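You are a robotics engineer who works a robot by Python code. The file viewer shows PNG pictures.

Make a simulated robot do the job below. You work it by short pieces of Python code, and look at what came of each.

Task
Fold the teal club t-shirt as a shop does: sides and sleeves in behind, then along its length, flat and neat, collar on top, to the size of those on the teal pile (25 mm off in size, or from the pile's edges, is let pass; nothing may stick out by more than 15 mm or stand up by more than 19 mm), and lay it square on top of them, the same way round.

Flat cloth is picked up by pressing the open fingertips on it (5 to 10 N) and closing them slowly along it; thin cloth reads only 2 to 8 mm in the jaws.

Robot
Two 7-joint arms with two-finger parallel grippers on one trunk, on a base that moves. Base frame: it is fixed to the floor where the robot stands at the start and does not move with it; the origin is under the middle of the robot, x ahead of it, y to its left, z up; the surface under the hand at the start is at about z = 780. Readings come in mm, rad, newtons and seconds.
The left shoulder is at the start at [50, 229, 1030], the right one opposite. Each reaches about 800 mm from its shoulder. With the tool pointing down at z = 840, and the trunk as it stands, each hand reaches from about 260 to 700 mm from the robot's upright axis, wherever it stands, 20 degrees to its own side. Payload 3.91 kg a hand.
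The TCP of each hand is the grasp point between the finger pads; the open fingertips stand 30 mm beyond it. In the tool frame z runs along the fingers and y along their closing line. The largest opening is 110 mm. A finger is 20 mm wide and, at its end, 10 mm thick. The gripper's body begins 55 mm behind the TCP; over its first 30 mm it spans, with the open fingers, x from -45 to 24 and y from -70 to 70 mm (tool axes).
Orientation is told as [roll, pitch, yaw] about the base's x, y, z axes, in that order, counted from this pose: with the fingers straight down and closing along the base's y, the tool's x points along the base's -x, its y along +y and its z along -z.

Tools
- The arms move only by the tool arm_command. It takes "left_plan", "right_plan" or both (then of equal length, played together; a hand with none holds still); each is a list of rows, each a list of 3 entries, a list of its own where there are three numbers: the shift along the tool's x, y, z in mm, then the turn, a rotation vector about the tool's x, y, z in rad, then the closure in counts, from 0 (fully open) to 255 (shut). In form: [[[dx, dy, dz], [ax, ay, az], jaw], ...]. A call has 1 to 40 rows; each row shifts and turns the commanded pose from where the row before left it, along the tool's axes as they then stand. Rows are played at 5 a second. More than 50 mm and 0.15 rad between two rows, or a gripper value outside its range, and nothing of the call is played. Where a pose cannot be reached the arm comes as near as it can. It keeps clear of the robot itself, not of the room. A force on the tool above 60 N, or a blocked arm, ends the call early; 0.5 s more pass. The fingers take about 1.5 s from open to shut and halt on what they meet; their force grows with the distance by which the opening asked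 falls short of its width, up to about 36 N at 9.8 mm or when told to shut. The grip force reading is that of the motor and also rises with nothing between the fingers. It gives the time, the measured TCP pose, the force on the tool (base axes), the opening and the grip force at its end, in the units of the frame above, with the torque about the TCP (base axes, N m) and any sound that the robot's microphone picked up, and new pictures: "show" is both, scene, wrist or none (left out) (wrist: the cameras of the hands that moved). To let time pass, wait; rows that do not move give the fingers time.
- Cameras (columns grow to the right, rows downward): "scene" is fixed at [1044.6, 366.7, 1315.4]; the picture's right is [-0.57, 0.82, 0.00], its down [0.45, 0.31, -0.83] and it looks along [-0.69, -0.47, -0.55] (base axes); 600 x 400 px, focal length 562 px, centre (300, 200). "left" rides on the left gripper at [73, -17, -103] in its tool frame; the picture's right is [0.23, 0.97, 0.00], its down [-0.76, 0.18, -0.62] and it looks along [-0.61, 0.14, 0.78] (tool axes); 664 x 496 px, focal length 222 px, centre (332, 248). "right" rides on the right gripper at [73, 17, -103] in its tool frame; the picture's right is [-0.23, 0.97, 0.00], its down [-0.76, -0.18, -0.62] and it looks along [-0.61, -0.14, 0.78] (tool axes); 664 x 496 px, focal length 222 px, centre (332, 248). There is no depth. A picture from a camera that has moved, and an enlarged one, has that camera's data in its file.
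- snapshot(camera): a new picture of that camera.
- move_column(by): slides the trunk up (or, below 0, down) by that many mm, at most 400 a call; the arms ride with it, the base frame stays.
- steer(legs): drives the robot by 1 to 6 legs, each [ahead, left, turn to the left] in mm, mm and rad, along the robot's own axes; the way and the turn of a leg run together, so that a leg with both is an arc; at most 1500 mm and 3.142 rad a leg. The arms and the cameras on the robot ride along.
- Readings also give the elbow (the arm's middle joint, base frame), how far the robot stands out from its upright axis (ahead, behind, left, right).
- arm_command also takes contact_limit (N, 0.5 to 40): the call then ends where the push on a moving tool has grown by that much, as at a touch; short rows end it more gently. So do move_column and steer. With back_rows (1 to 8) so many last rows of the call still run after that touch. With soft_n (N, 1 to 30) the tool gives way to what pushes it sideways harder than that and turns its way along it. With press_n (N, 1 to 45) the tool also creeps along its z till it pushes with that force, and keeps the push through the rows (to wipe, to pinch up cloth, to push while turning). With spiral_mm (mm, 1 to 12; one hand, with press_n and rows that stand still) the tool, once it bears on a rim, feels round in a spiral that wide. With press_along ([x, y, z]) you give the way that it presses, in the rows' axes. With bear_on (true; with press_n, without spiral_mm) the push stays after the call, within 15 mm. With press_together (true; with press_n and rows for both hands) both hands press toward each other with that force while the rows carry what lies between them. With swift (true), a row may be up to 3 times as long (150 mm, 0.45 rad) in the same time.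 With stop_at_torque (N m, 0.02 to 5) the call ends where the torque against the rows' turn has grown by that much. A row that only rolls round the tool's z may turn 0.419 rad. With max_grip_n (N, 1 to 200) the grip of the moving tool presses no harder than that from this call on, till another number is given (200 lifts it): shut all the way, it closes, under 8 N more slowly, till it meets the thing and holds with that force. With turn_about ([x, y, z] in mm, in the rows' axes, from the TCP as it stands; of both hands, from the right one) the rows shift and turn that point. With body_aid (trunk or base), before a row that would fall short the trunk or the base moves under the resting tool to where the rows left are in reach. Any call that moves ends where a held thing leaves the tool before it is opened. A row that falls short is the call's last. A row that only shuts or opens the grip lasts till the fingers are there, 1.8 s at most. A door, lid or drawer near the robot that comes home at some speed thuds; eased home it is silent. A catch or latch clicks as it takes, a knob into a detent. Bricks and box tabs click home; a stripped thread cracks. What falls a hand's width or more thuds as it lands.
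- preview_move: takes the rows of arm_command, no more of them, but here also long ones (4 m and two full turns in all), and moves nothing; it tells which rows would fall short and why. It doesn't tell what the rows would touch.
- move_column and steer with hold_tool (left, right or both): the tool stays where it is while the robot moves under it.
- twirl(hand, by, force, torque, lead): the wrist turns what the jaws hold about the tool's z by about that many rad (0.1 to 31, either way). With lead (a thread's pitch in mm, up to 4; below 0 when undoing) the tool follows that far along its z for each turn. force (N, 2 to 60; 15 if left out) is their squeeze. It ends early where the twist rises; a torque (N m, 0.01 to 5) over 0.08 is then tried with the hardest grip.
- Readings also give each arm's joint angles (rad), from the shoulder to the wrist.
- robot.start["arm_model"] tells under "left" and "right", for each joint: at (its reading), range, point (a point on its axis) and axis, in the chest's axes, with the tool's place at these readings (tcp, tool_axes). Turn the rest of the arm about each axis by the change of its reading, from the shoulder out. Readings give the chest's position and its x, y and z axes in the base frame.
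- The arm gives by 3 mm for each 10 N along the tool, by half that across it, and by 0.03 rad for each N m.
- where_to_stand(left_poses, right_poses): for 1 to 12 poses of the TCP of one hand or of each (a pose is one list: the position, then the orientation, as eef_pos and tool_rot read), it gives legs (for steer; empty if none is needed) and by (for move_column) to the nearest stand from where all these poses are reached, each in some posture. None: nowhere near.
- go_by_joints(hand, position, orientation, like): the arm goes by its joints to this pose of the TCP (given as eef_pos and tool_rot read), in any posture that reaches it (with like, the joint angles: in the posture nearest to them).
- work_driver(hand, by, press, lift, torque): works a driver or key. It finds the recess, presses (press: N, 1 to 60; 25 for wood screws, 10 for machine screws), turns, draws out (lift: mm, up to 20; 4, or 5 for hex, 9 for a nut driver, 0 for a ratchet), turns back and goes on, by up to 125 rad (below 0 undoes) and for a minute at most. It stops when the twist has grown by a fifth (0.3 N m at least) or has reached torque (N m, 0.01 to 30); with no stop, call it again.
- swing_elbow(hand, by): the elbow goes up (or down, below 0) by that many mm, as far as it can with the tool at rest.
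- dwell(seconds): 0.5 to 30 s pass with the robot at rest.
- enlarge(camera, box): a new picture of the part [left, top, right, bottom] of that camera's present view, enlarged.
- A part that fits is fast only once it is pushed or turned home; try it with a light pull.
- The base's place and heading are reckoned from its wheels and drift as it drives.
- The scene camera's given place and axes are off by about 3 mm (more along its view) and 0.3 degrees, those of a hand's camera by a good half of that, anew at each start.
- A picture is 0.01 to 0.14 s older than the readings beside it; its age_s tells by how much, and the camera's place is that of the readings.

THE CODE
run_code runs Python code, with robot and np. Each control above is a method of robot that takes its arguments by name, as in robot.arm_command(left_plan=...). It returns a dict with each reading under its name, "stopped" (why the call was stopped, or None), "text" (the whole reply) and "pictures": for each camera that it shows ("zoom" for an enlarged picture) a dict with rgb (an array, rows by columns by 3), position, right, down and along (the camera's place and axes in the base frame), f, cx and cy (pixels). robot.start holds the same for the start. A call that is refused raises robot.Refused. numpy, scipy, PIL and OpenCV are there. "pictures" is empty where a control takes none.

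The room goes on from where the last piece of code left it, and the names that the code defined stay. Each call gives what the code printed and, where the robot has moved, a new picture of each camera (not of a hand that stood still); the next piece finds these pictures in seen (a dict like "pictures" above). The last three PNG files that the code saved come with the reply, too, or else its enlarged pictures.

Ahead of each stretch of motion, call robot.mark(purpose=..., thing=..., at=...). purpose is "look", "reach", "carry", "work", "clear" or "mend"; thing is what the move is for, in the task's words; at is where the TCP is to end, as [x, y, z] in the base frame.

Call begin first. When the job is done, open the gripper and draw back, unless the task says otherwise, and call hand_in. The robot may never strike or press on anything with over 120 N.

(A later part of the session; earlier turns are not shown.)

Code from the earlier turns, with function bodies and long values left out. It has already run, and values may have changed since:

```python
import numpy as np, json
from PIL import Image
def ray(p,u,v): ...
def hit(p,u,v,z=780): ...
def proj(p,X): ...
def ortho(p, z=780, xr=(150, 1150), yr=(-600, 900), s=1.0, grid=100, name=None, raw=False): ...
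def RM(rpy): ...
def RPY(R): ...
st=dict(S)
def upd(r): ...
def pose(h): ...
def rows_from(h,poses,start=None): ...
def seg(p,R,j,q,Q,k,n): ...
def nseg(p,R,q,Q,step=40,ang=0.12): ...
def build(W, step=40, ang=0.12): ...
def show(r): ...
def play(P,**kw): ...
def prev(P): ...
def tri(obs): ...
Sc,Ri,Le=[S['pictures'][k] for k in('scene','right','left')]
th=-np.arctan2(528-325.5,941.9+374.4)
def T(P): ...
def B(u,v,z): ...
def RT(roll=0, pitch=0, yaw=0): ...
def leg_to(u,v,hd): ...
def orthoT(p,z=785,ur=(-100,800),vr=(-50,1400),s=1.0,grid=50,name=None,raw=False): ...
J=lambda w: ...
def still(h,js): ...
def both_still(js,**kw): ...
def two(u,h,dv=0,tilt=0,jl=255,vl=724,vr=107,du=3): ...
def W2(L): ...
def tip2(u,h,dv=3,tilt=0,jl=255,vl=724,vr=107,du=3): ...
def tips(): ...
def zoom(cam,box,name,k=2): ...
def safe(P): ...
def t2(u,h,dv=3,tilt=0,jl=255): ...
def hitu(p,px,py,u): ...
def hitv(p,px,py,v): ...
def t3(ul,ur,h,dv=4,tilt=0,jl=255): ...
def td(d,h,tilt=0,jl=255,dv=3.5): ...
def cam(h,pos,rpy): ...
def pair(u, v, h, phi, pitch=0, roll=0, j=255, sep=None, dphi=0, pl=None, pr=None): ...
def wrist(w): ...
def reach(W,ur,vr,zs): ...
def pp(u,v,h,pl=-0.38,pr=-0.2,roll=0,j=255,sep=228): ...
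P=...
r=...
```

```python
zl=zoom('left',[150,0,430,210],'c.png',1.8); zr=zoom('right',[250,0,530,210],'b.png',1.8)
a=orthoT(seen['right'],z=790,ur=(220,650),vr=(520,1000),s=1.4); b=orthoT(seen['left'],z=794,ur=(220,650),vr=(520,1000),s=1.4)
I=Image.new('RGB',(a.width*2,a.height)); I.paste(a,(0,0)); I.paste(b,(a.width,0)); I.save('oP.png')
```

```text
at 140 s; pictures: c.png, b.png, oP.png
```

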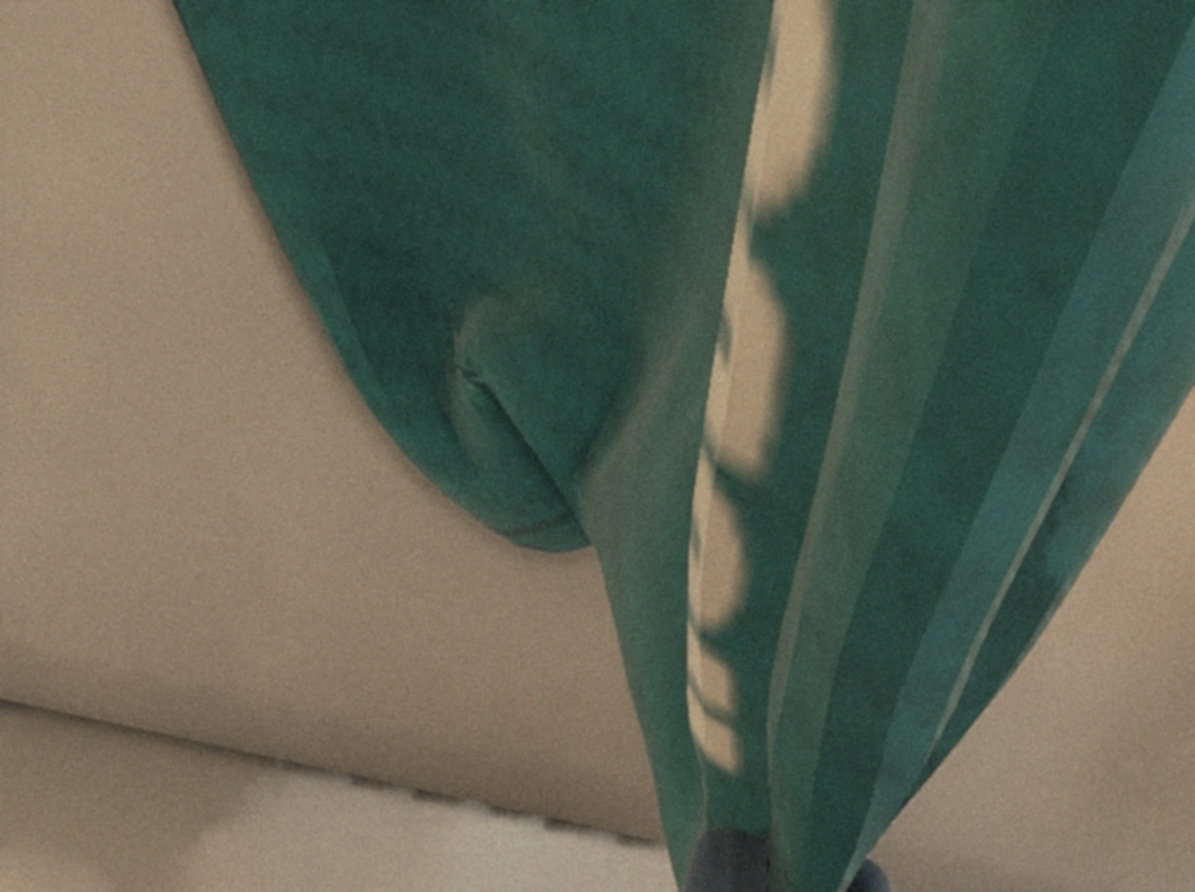

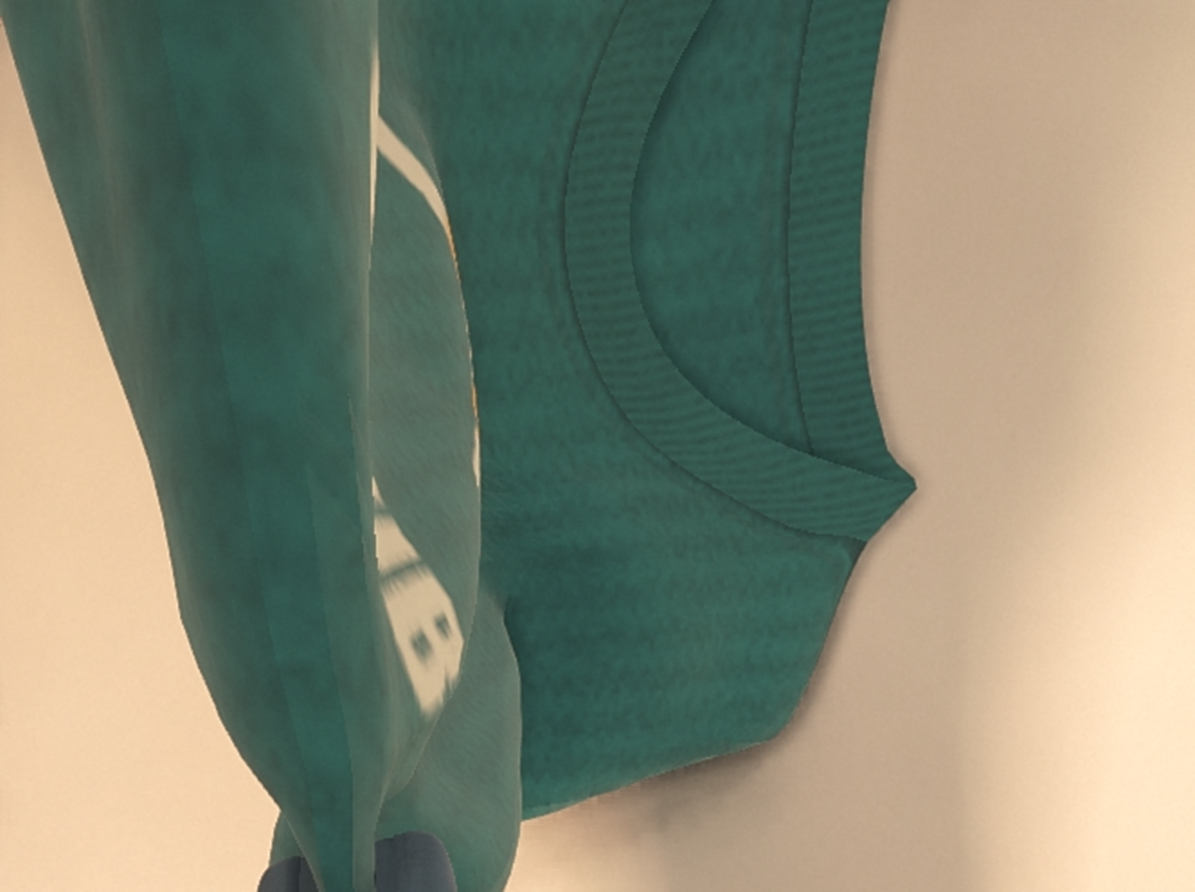

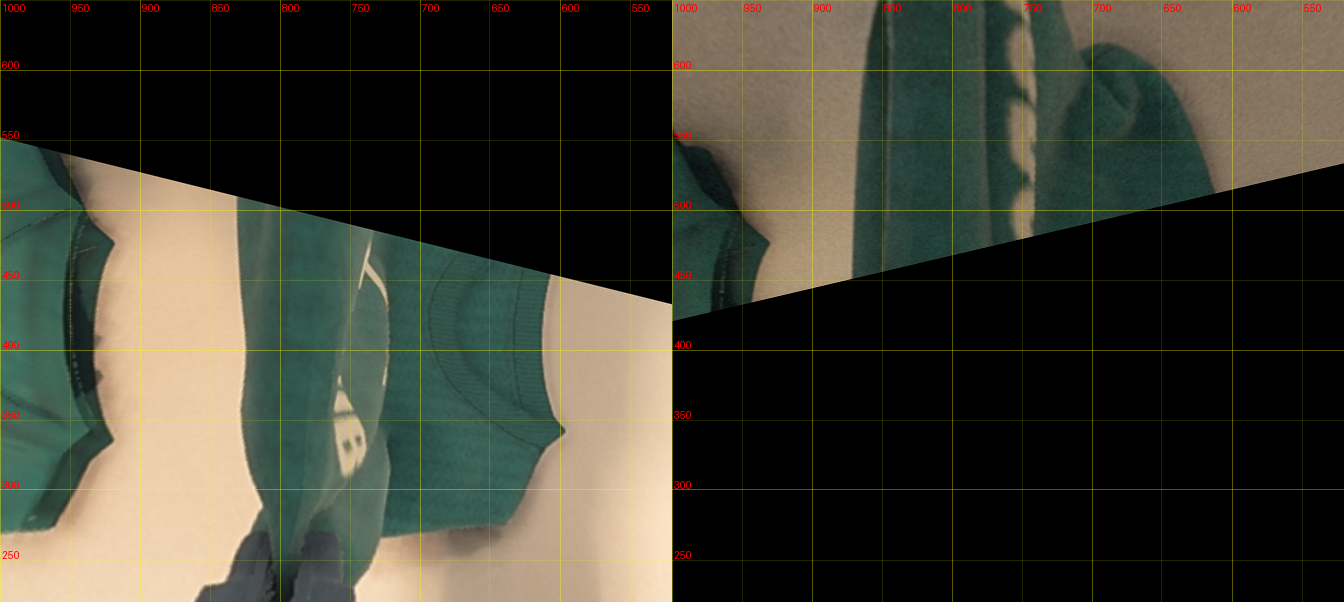

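```python
print('first hang, hands upright at u=118 and 345')
for n,q in dict(farloop=(166,300),farcorner=(197,322),fartip=(240,313),neartip=(328,257),nearcorner=(354,220),nearmid=(353,110),farhem=(150,290)).items(): print(n,[hitv(Sc,*q,v) for v in(420,435,450)])
print('second hang, hands leaning at u=210 and 438')
for n,q in dict(top=(28,50),mid=(40,200),bot=(44,371),hemnear=(330,274),hemfar=(85,399)).items(): print(n,[hitv(Sc,*q,v) for v in(430,450,470,500)])
```

```text
first hang, hands upright at u=118 and 345
farloop [(array([366.7, 420. ]), np.float64(880.8)), (array([374.9, 435. ]), np.float64(896.2)), (array([383.1, 450. ]), np.float64(911.7))]
farcorner [(array([331.3, 420. ]), np.float64(820.4)), (array([340.8, 435. ]), np.float64(838.0)), (array([350.3, 450. ]), np.float64(855.6))]
fartip [(array([265., 420.]), np.float64(787.5)), (array([276.9, 435. ]), np.float64(806.2)), (array([288.7, 450. ]), np.float64(825.0))]
neartip [(array([ 89.2, 420. ]), np.float64(777.1)), (array([107.3, 435. ]), np.float64(796.2)), (array([125.4, 450. ]), np.float64(815.4))]
nearcorner [(array([ 30., 420.]), np.float64(814.8)), (array([ 50.2, 435. ]), np.float64(832.6)), (array([ 70.4, 450. ]), np.float64(850.4))]
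nearmid [(array([ 48., 420.]), np.float64(1003.6)), (array([ 67.6, 435. ]), np.float64(1014.7)), (array([ 87.1, 450. ]), np.float64(1025.8))]
farhem [(array([383.1, 420. ]), np.float64(906.5)), (array([390.7, 435. ]), np.float64(921.1)), (array([398.4, 450. ]), np.float64(935.6))]
second hang, hands leaning at u=210 and 438
top [(array([444.6, 430. ]), np.float64(1183.6)), (array([452.1, 450. ]), np.float64(1190.0)), (array([459.5, 470. ]), np.float64(1196.4)), (array([470.7, 500. ]), np.float64(1206.0))]
mid [(array([466.8, 430. ]), np.float64(1065.9)), (array([473.1, 450. ]), np.float64(1078.0)), (array([479.5, 470. ]), np.float64(1090.1)), (array([489.1, 500. ]), np.float64(1108.3))]
bot [(array([507.9, 430. ]), np.float64(895.3)), (array([512.3, 450. ]), np.float64(915.7)), (array([516.6, 470. ]), np.float64(936.1)), (array([523.2, 500. ]), np.float64(966.7))]
hemnear [(array([ 95.1, 430. ]), np.float64(753.1)), (array([119.6, 450. ]), np.float64(780.4)), (array([144., 470.]), np.float64(807.7)), (array([180.6, 500. ]), np.float64(848.7))]
hemfar [(array([481.6, 430. ]), np.float64(829.3)), (array([487.2, 450. ]), np.float64(852.9)), (array([492.9, 470. ]), np.float64(876.5)), (array([501.4, 500. ]), np.float64(911.9))]
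at 140 s; pictures: none, as the robot has not moved
```

```python
P=build(W2([pp(415,700,290,-0.36,-0.2),pp(370,630,365,-0.25,-0.15),pp(300,570,385,-0.02,-0.1),pp(250,545,385,0.18,-0.1)]),step=15,ang=0.06)
print(len(P['left']))
if safe(P):
    robot.mark(purpose="mend",thing="teal club t-shirt, far side fold rolled open",at=P['left'][-1][0].tolist())
    r=play(P,show='both'); tips()
    zoom('scene',[0,0,600,400],'a.png',2)
```

```text
27
every row is in reach
stopped None t 146.4
left [772.5, 107.7, 1195.3] [0.002, 0.178, -0.152] F [0.1, 0.4, -0.4] w 7.0 gf 22.2 elb [612.1, 327.0, 1330.1]
right [541.5, 143.6, 1193.2] [0.002, 0.096, 2.991] F [0.2, 0.2, -0.4] w 6.6 gf 21.2 elb [472.1, -143.9, 1438.1]
left tip [363.2 544.5] 1165.8
right tip [137.6 544.8] 1163.3
at 147 s; pictures: scene, right, left, a.png
```

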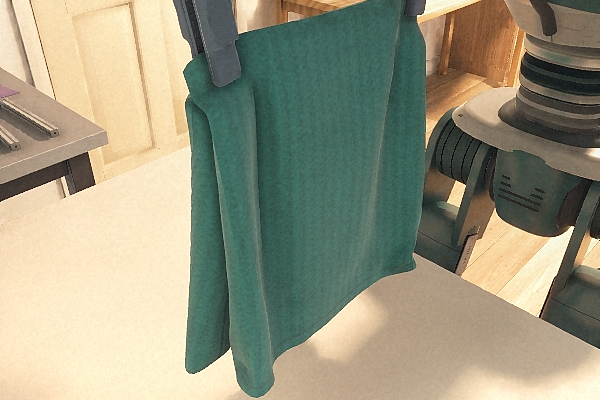

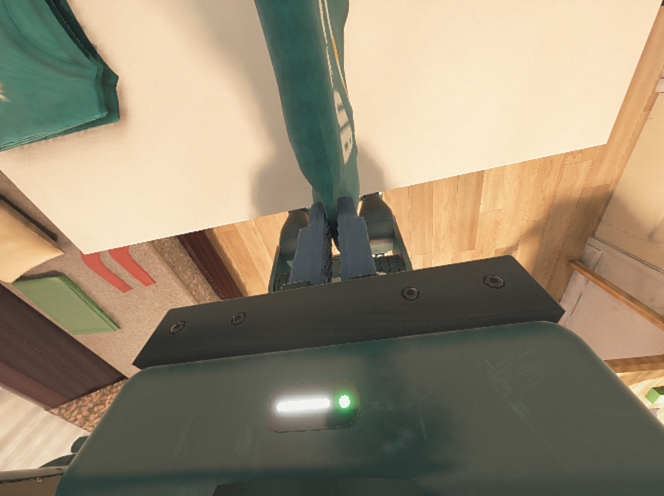

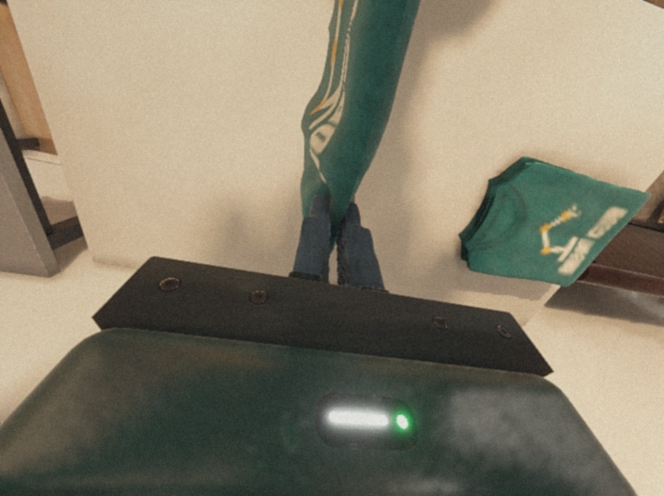

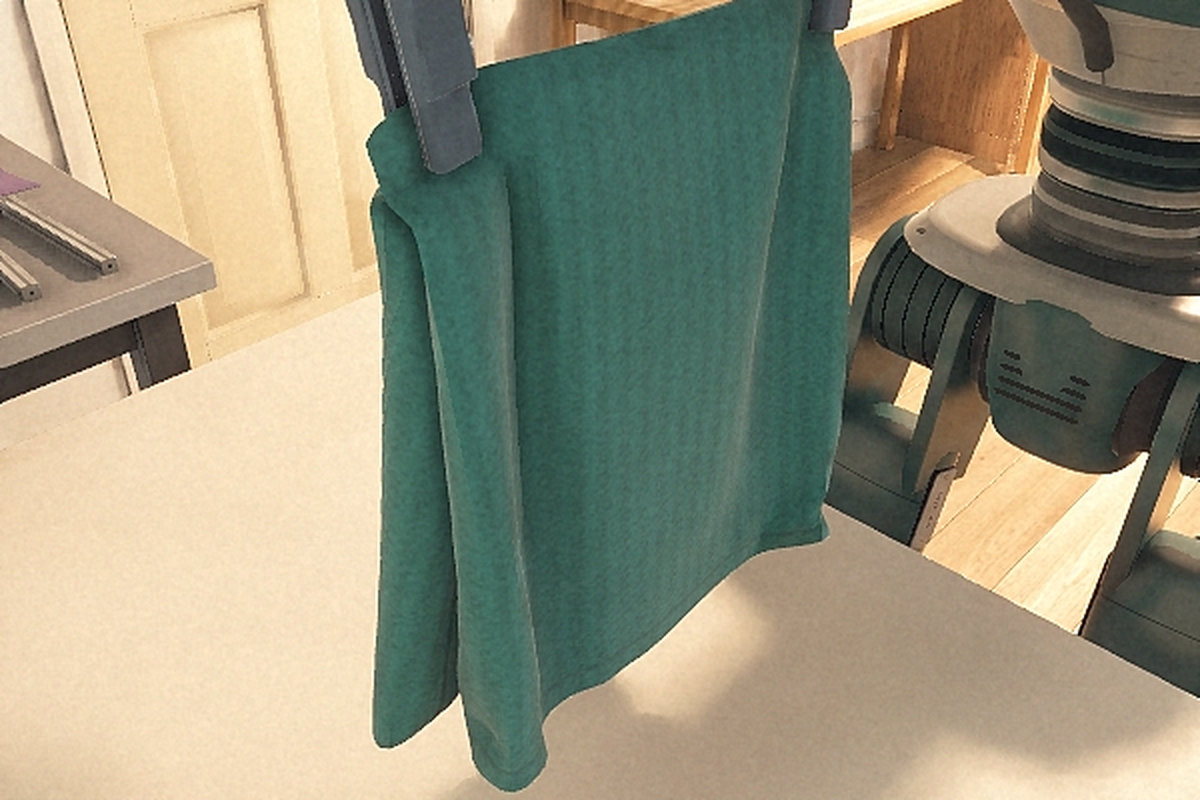

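```python
Sc2=seen['scene']
for n,q in dict(collarfar=(187,368),collarfar2=(193,374),cin=(229,347),hemfar0=(237,383),hemfar=(256,396),hemfar2=(273,383),hem1=(272,360),hem2=(305,338),hem3=(380,276),hemnear=(414,269)).items(): print(n,T(hit(Sc2,*q,866)))
print('tip',hitv(Sc2,225,86,552), 'corner',hitv(Sc2,184,72,540))
```

```text
collarfar [401.8 501.6]
collarfar2 [402.3 511.9]
cin [355.2 511.4]
hemfar0 [379.7 551.7]
hemfar [377.2 576.2]
hemfar2 [355.7 577.2]
hem1 [336.5 556.2]
hem2 [291.9 560.4]
hem3 [157.5 558.9]
hemnear [118.5 581.4]
tip (array([366.2, 552. ]), np.float64(1167.2)) corner (array([390.2, 540. ]), np.float64(1180.8))
at 147 s; pictures: none, as the robot has not moved
```

```python
P=build(W2([pp(300,560,362,0.07,-0.03),pp(308,572,342,0.04,-0.02),pp(316,675,284,0.03,-0.02),pp(330,772,196,0.0,-0.02)]),step=13,ang=0.05)
print(len(P['left']))
if safe(P):
    robot.mark(purpose="carry",thing="teal club t-shirt, trail it toward the pile",at=P['left'][-1][0].tolist())
    r=play(P,show='both'); tips()
    zl=zoom('left',[100,0,420,240],'c.png',1.8); zr=zoom('right',[250,0,570,240],'b.png',1.8)
    a=orthoT(r['pictures']['right'],z=790,ur=(120,550),vr=(520,1000),s=1.4); b=orthoT(r['pictures']['left'],z=794,ur=(120,550),vr=(520,1000),s=1.4)
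    I=Image.new('RGB',(a.width*2,a.height)); I.paste(a,(0,0)); I.paste(b,(a.width,0)); I.save('oP.png')
```

```text
28
every row is in reach
stopped None t 154.1
left [882.0, 321.1, 1007.8] [-0.002, -0.002, -0.15] F [0.2, 0.0, -0.6] w 7.0 gf 21.7 elb [652.0, 508.0, 1249.9]
right [655.1, 356.3, 1003.9] [-0.004, 0.023, 2.992] F [0.1, 0.0, -0.3] w 6.6 gf 21.1 elb [573.0, 87.0, 1301.9]
left tip [444.3 772. ] 977.8
right tip [215.4 772.4] 973.9
at 155 s; pictures: scene, right, left, c.png, b.png, oP.png
```

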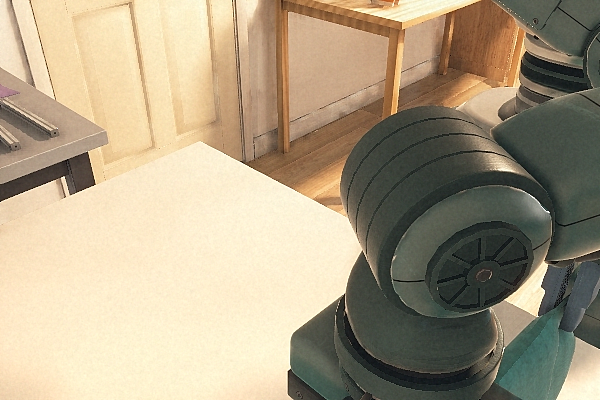

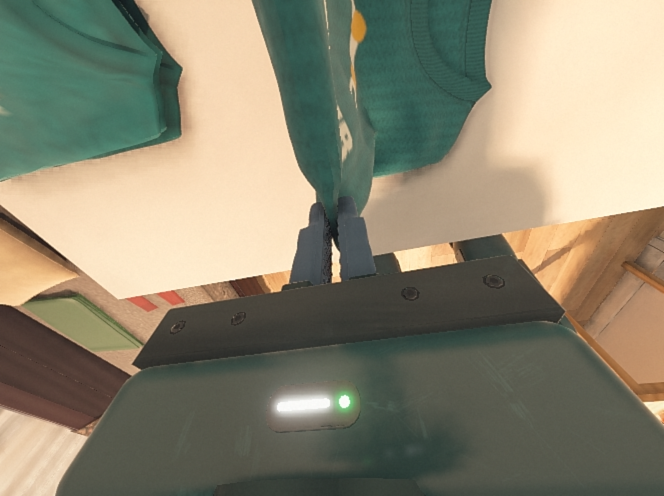

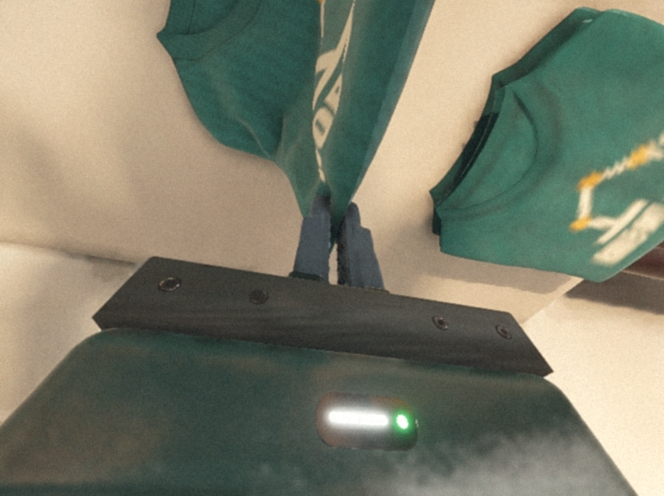

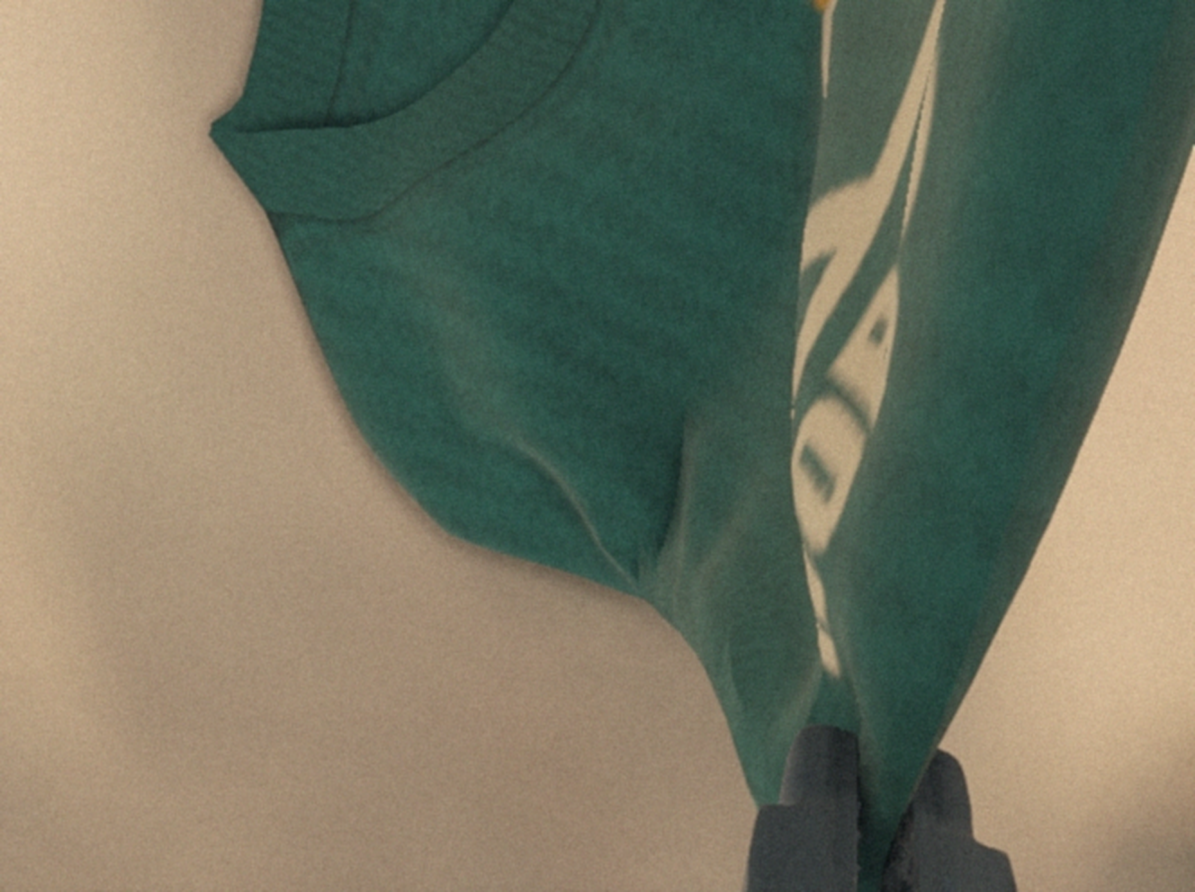

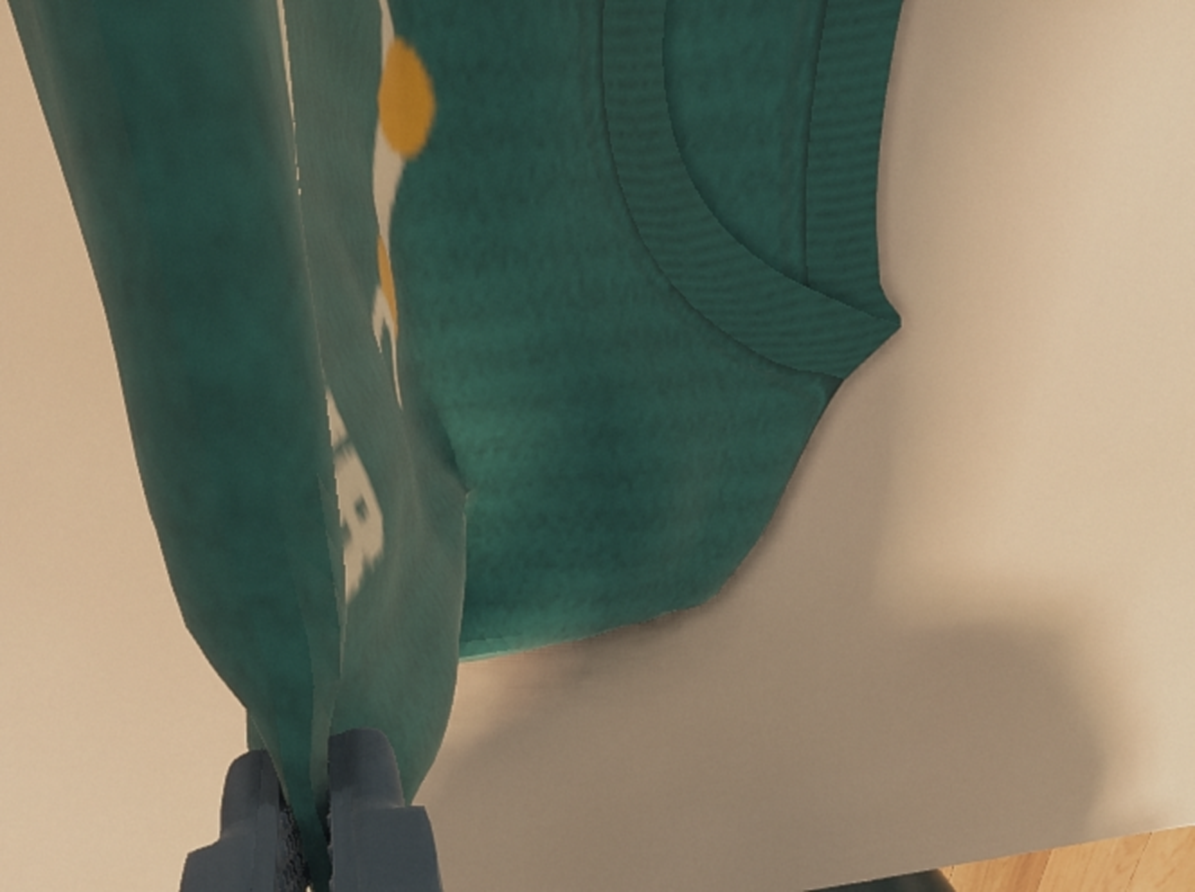

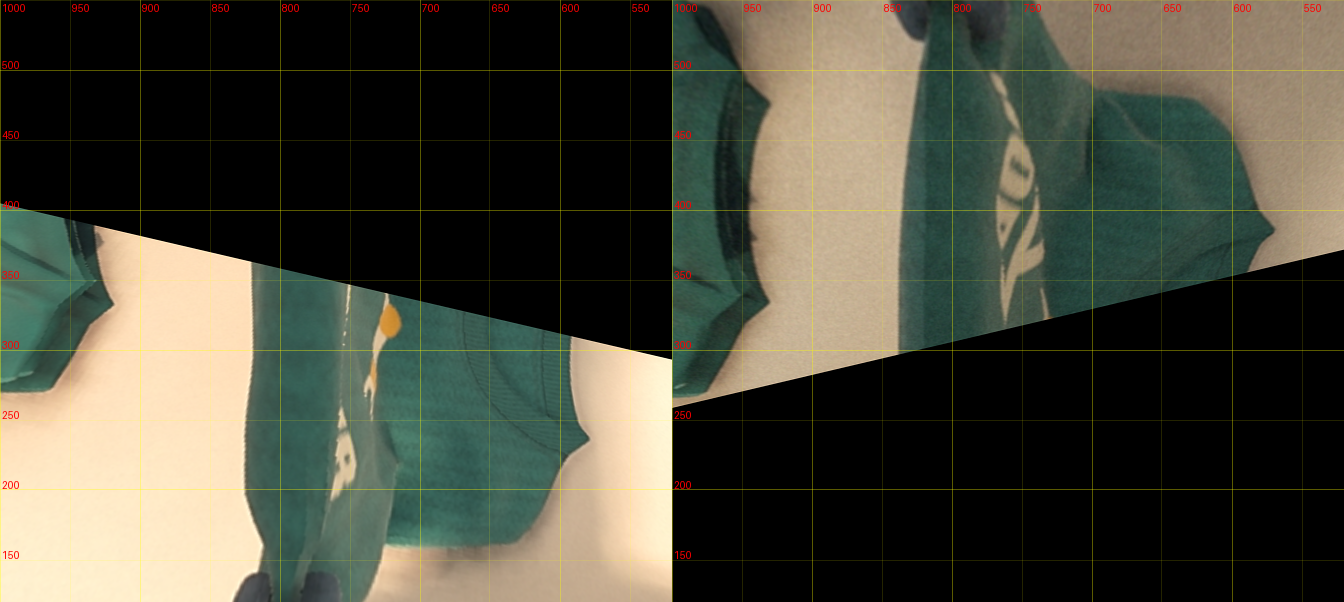

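```python
P=build(W2([pp(315,690,290,0.03,-0.03),pp(280,635,365,0.15,-0.08,sep=227),pp(225,625,385,0.4,-0.15,sep=225)]),step=15,ang=0.06)
print(len(P['left']))
if safe(P):
    robot.mark(purpose="mend",thing="teal club t-shirt, far side fold too wide",at=P['left'][-1][0].tolist())
    r=play(P); tips()
    lg=leg_to(-170,420,th); print(lg)
    r=upd(robot.steer(legs=[lg])); show(r); tips(); print(T(st['robot x, y, heading']),st['robot x, y, heading'])
    zoom('scene',[0,0,600,400],'a.png',2)
```

```text
21
every row is in reach
stopped None t 159.3
left [765.0, 190.4, 1194.6] [-0.002, 0.4, -0.157] F [0.0, 1.1, -0.5] w 7.0 gf 22.2 elb [640.0, 401.0, 1327.1]
right [528.4, 227.3, 1194.1] [0.005, 0.145, 2.99] F [0.5, 0.1, -1.0] w 6.6 gf 21.2 elb [501.9, -58.8, 1457.0]
left tip [336.8 625.1] 1167.0
right tip [113.4 625.4] 1164.4
[-7.564901907489022, -188.67658397250557, 0.0053563803774057395]
stopped None t 162.0
left [729.4, 5.5, 1194.5] [-0.002, 0.4, -0.15] F [-0.5, 0.7, -0.5] w 7.0 gf 22.1 elb [603.1, 216.0, 1326.9]
right [492.5, 41.1, 1193.9] [0.005, 0.143, 2.995] F [0.5, 0.1, -0.5] w 6.6 gf 20.8 elb [467.0, -245.0, 1457.2]
left tip [329.8 436.8] 1166.9
right tip [106.2 435.9] 1164.2
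[-164.1  412.9] [226.1, 58.6, -0.153]
at 162 s; pictures: scene, right, left, a.png
```

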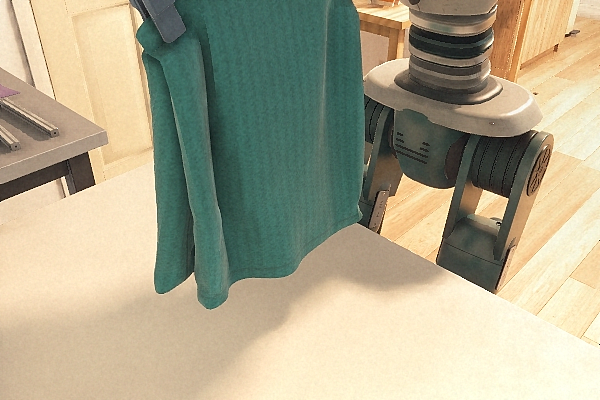

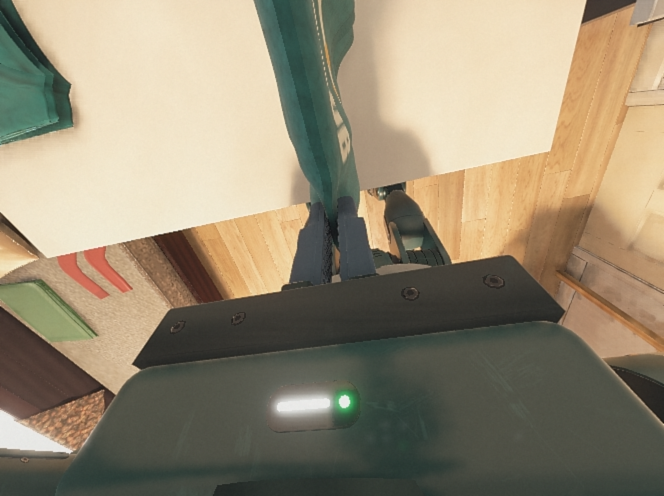

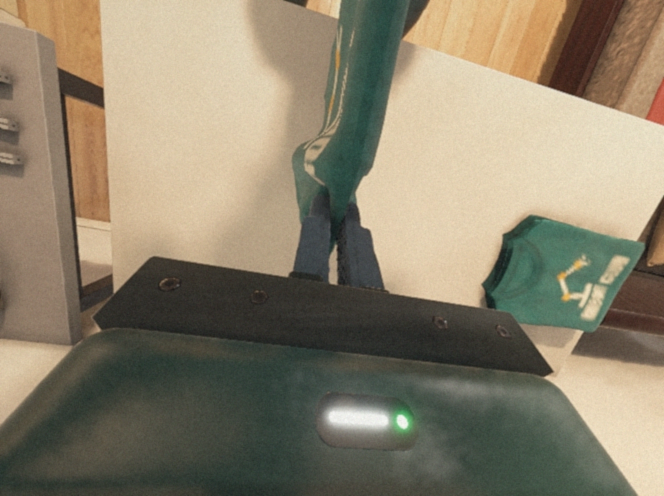

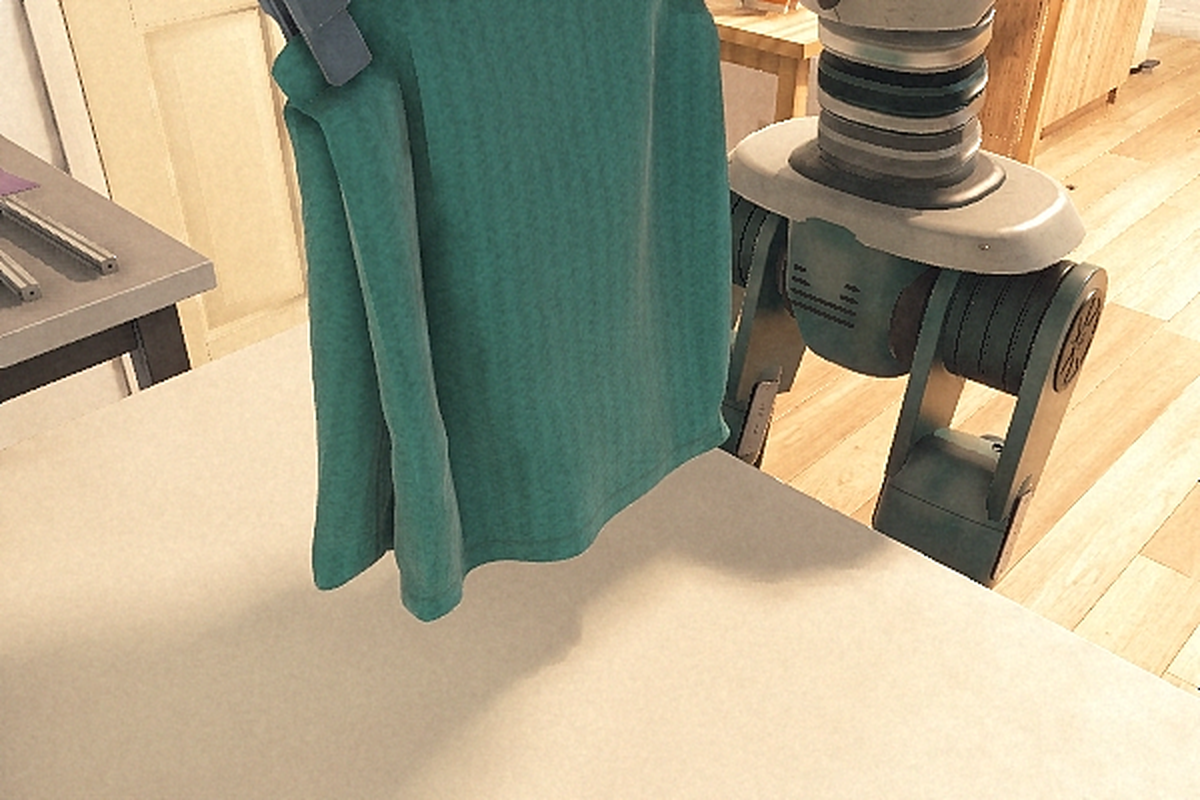

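```python
Sc2=seen['scene']
for n,q in dict(collarfar=(157,291),collarfar2=(162,294),seam=(189,275),hemfar0=(201,301),hemfar=(214,310),hemfar2=(231,298),hem1=(235,283),hem2=(288,278),hem3=(310,255),hemnear=(364,219)).items(): print(n,T(hit(Sc2,*q,866)),T(hit(Sc2,*q,850)))
print('tip',hitv(Sc2,177,37,444))
za=zoom('scene',[100,180,310,320],'a.png',2); zb=zoom('scene',[100,0,340,160],'b.png',2)
```

```text
collarfar [357.2 385.6] [348.6 369.3]
collarfar2 [356.1 394. ] [347.5 378.1]
seam [314.3 390. ] [304.2 373.9]
hemfar0 [332.4 436.1] [322.9 421.6]
hemfar [331.4 458.1] [321.9 444.4]
hemfar2 [305.7 457.2] [295.3 443.5]
hem1 [285.6 441.2] [274.5 427. ]
hem2 [236.1 480.8] [223.3 467.9]
hem3 [185.9 470.5] [171.2 457.3]
hemnear [ 76.8 471.7] [ 58.2 458.5]
tip (array([327., 444.]), np.float64(1169.4))
at 164 s; pictures: a.png, b.png
```

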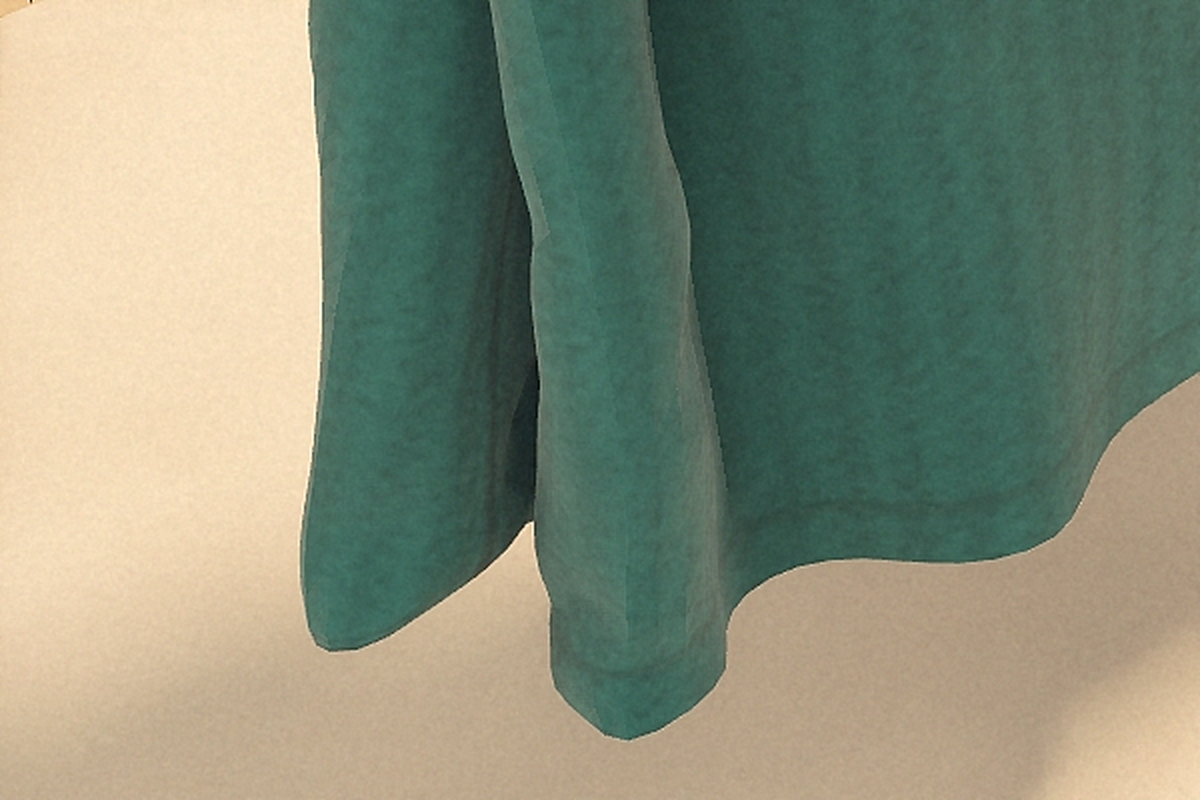

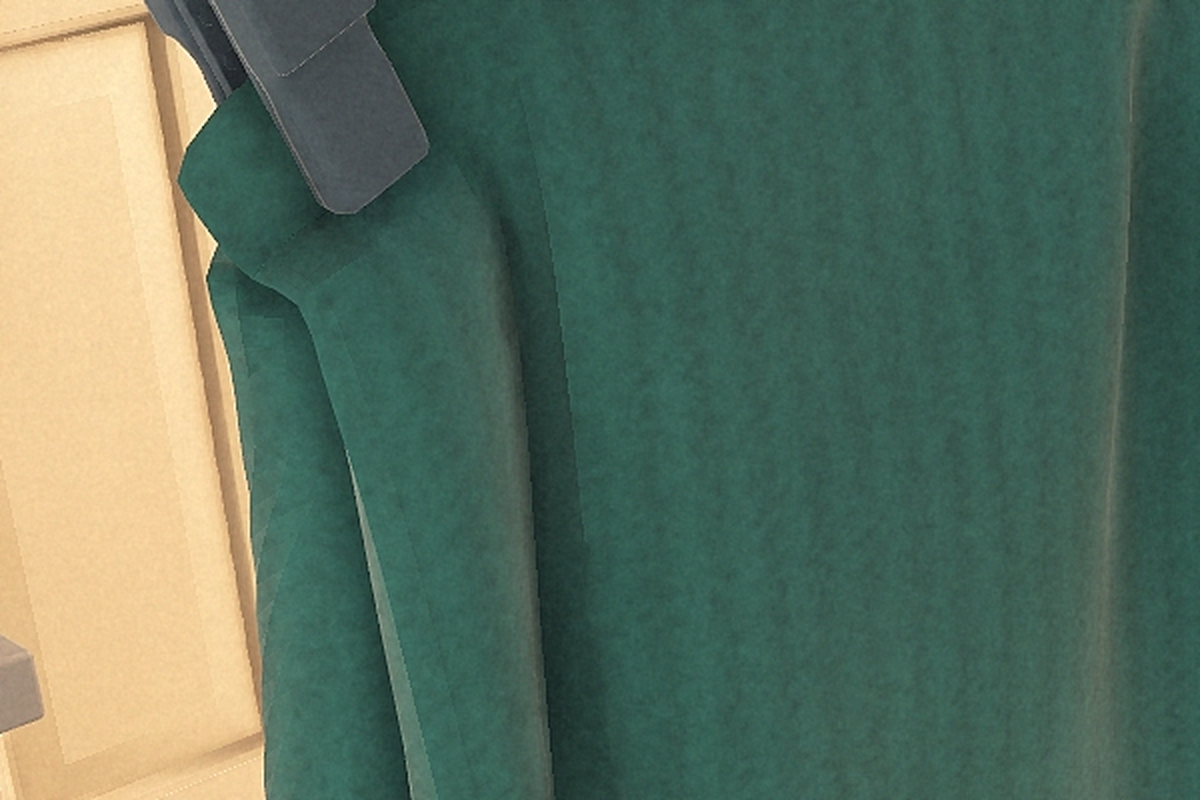

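```python
for vend in(590,570):
    P=build(W2([pp(222,330,370,0.1,-0.05,sep=227),pp(222,268,352,0.0,0),pp(222,268,340,0.0,0),pp(222,350,290,0,0),pp(222,vend-30,50,0,0),pp(222,vend,16,0,0)]),step=19,ang=0.08)
    print(len(P['left'])); safe(P)
```

```text
37
every row is in reach
37
every row is in reach
at 164 s; pictures: scene
```

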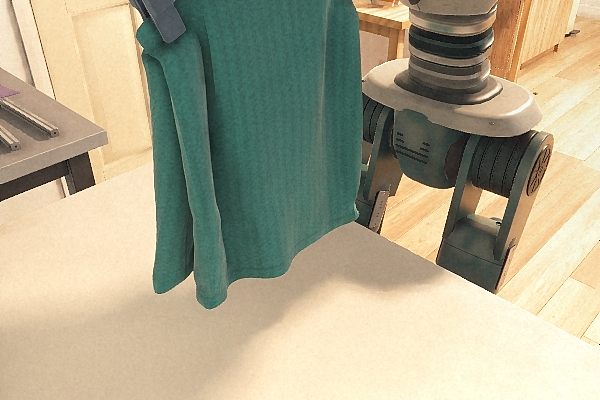

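```python
P=build(W2([pp(222,330,370,0.1,-0.05,sep=227),pp(222,262,352,0.0,0),pp(222,262,340,0.0,0),pp(222,345,290,0,0),pp(222,560,52,0,0),pp(222,594,22,0,0)]),step=19,ang=0.08)
print(len(P['left']))
if safe(P):
    robot.mark(purpose="mend",thing="teal club t-shirt, lay it flat to check the far fold",at=P['left'][-1][0].tolist())
    r=play(P,show='both'); tips()
    zs=zoom('scene',[0,100,450,400],'a.png',2)
    orthoT(zs,z=803,ur=(0,450),vr=(150,700),s=2,name='oS.png')
```

```text
37
left hand would fall short: row 10 (row 10: joint 2 at its end (1 is at the shoulder); short by 5.0 mm and 0.0 rad; another posture of the arm reaches the last pose; with body_aid the robot looks for a place from which the rows are in reach)
at 164 s; pictures: scene
```

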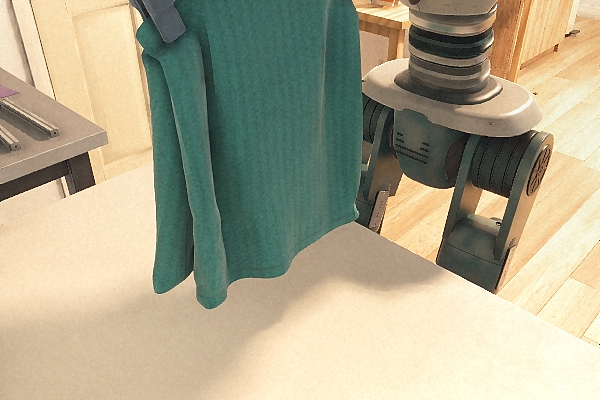

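```python
P=build(W2([pp(222,330,370,0.1,-0.05,sep=227),pp(222,270,352,0.0,0),pp(222,272,340,0.0,0),pp(222,350,290,0,0),pp(222,560,52,0,0),pp(222,592,22,0,0)]),step=19,ang=0.08)
print(len(P['left']))
if safe(P):
    robot.mark(purpose="mend",thing="teal club t-shirt, lay it flat to check the far fold",at=P['left'][-1][0].tolist())
    r=play(P,show='both'); tips()
    zs=zoom('scene',[0,100,450,400],'a.png',2)
    orthoT(zs,z=803,ur=(0,450),vr=(150,700),s=2,name='oS.png')
```

```text
36
every row is in reach
stopped None t 171.9
left [747.1, 161.2, 833.9] [-0.002, 0.002, -0.154] F [0.0, -0.1, 0.3] w 7.0 gf 22.5 elb [597.9, 362.9, 1189.1]
right [522.4, 195.0, 829.9] [0.001, -0.004, 2.986] F [-0.1, -0.1, 0.7] w 6.6 gf 21.2 elb [505.9, -84.0, 1128.9]
left tip [335.2 593.4] 803.9
right tip [107.9 592.7] 799.9
at 172 s; pictures: scene, right, left, a.png, oS.png
```

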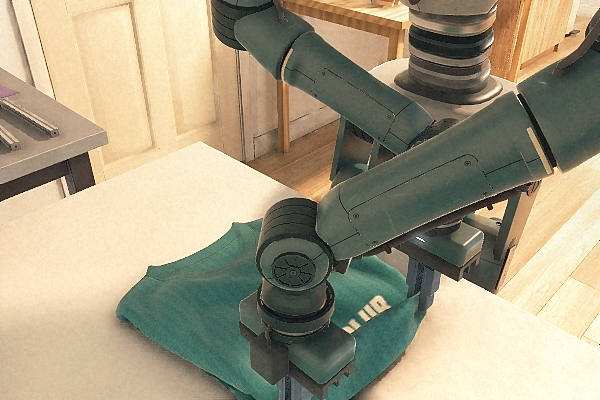

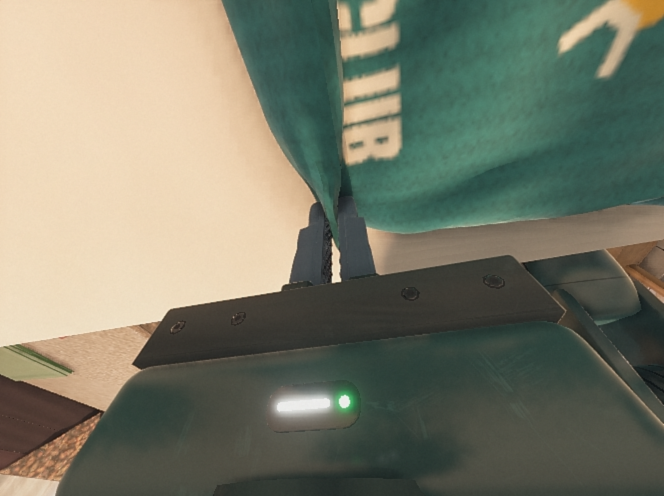

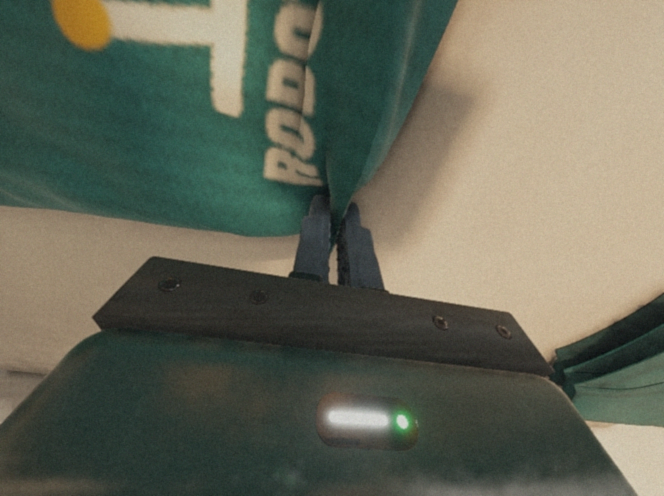

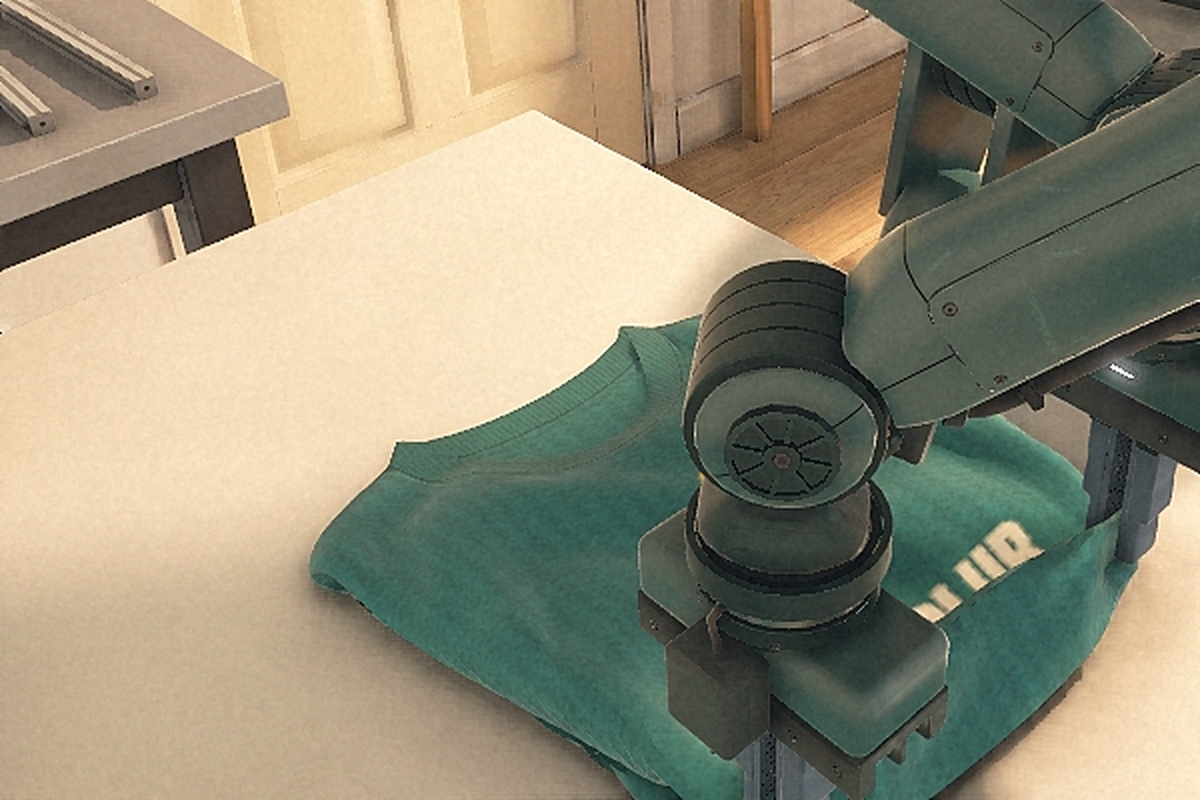

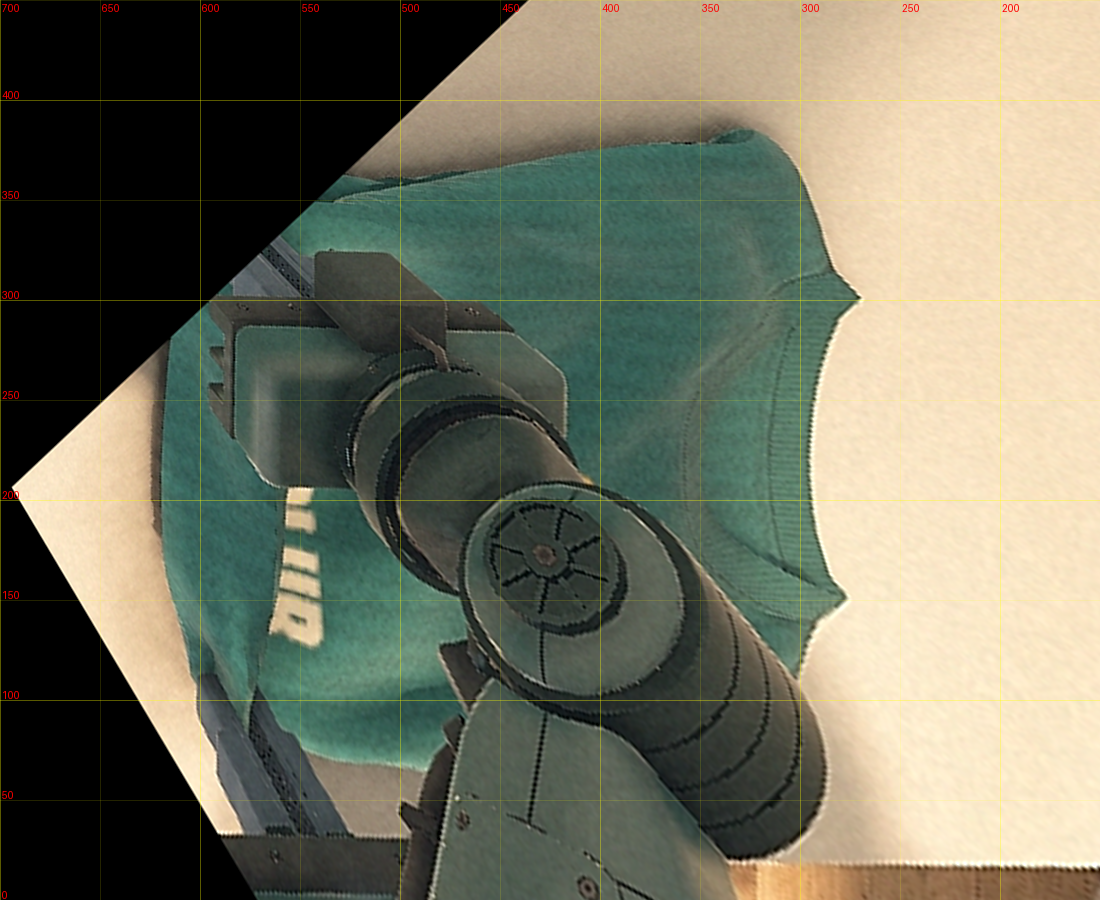

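```python
P=build(W2([pp(222,592,22,0,0,j=J(25)),pp(222,592,28,0,0,j=J(40)),pp(222,585,90,0,0,j=J(50)),pp(222,430,130,0,0,j=J(50),sep=240)]),step=35)
if safe(P):
    robot.mark(purpose="clear",thing="teal club t-shirt",at=P['left'][-1][0].tolist())
    r=play(P,show='both'); tips()
    zs=zoom('scene',[60,160,420,400],'a.png',2)
    a=orthoT(r['pictures']['right'],z=800,ur=(20,450),vr=(220,680),s=1.4); b=orthoT(r['pictures']['left'],z=804,ur=(20,450),vr=(220,680),s=1.4)
    I=Image.new('RGB',(a.width*2,a.height)); I.paste(a,(0,0)); I.paste(b,(a.width,0)); I.save('oP.png')
    orthoT(zs,z=803,ur=(0,450),vr=(150,700),s=2,name='oS.png')
```

```text
every row is in reach
stopped None t 174.6
left [729.1, -1.5, 941.9] [0.003, -0.003, -0.152] F [0.2, 0.1, 0.1] w 49.8 gf 0.0 elb [616.0, 256.9, 1233.0]
right [491.4, 35.4, 937.9] [0.0, 0.007, 2.993] F [-0.1, 0.1, 0.0] w 50.4 gf 0.0 elb [531.9, -254.0, 1201.0]
left tip [342.3 430. ] 911.9
right tip [101.9 430.3] 907.9
at 175 s; pictures: scene, right, left, a.png, oP.png, oS.png
```

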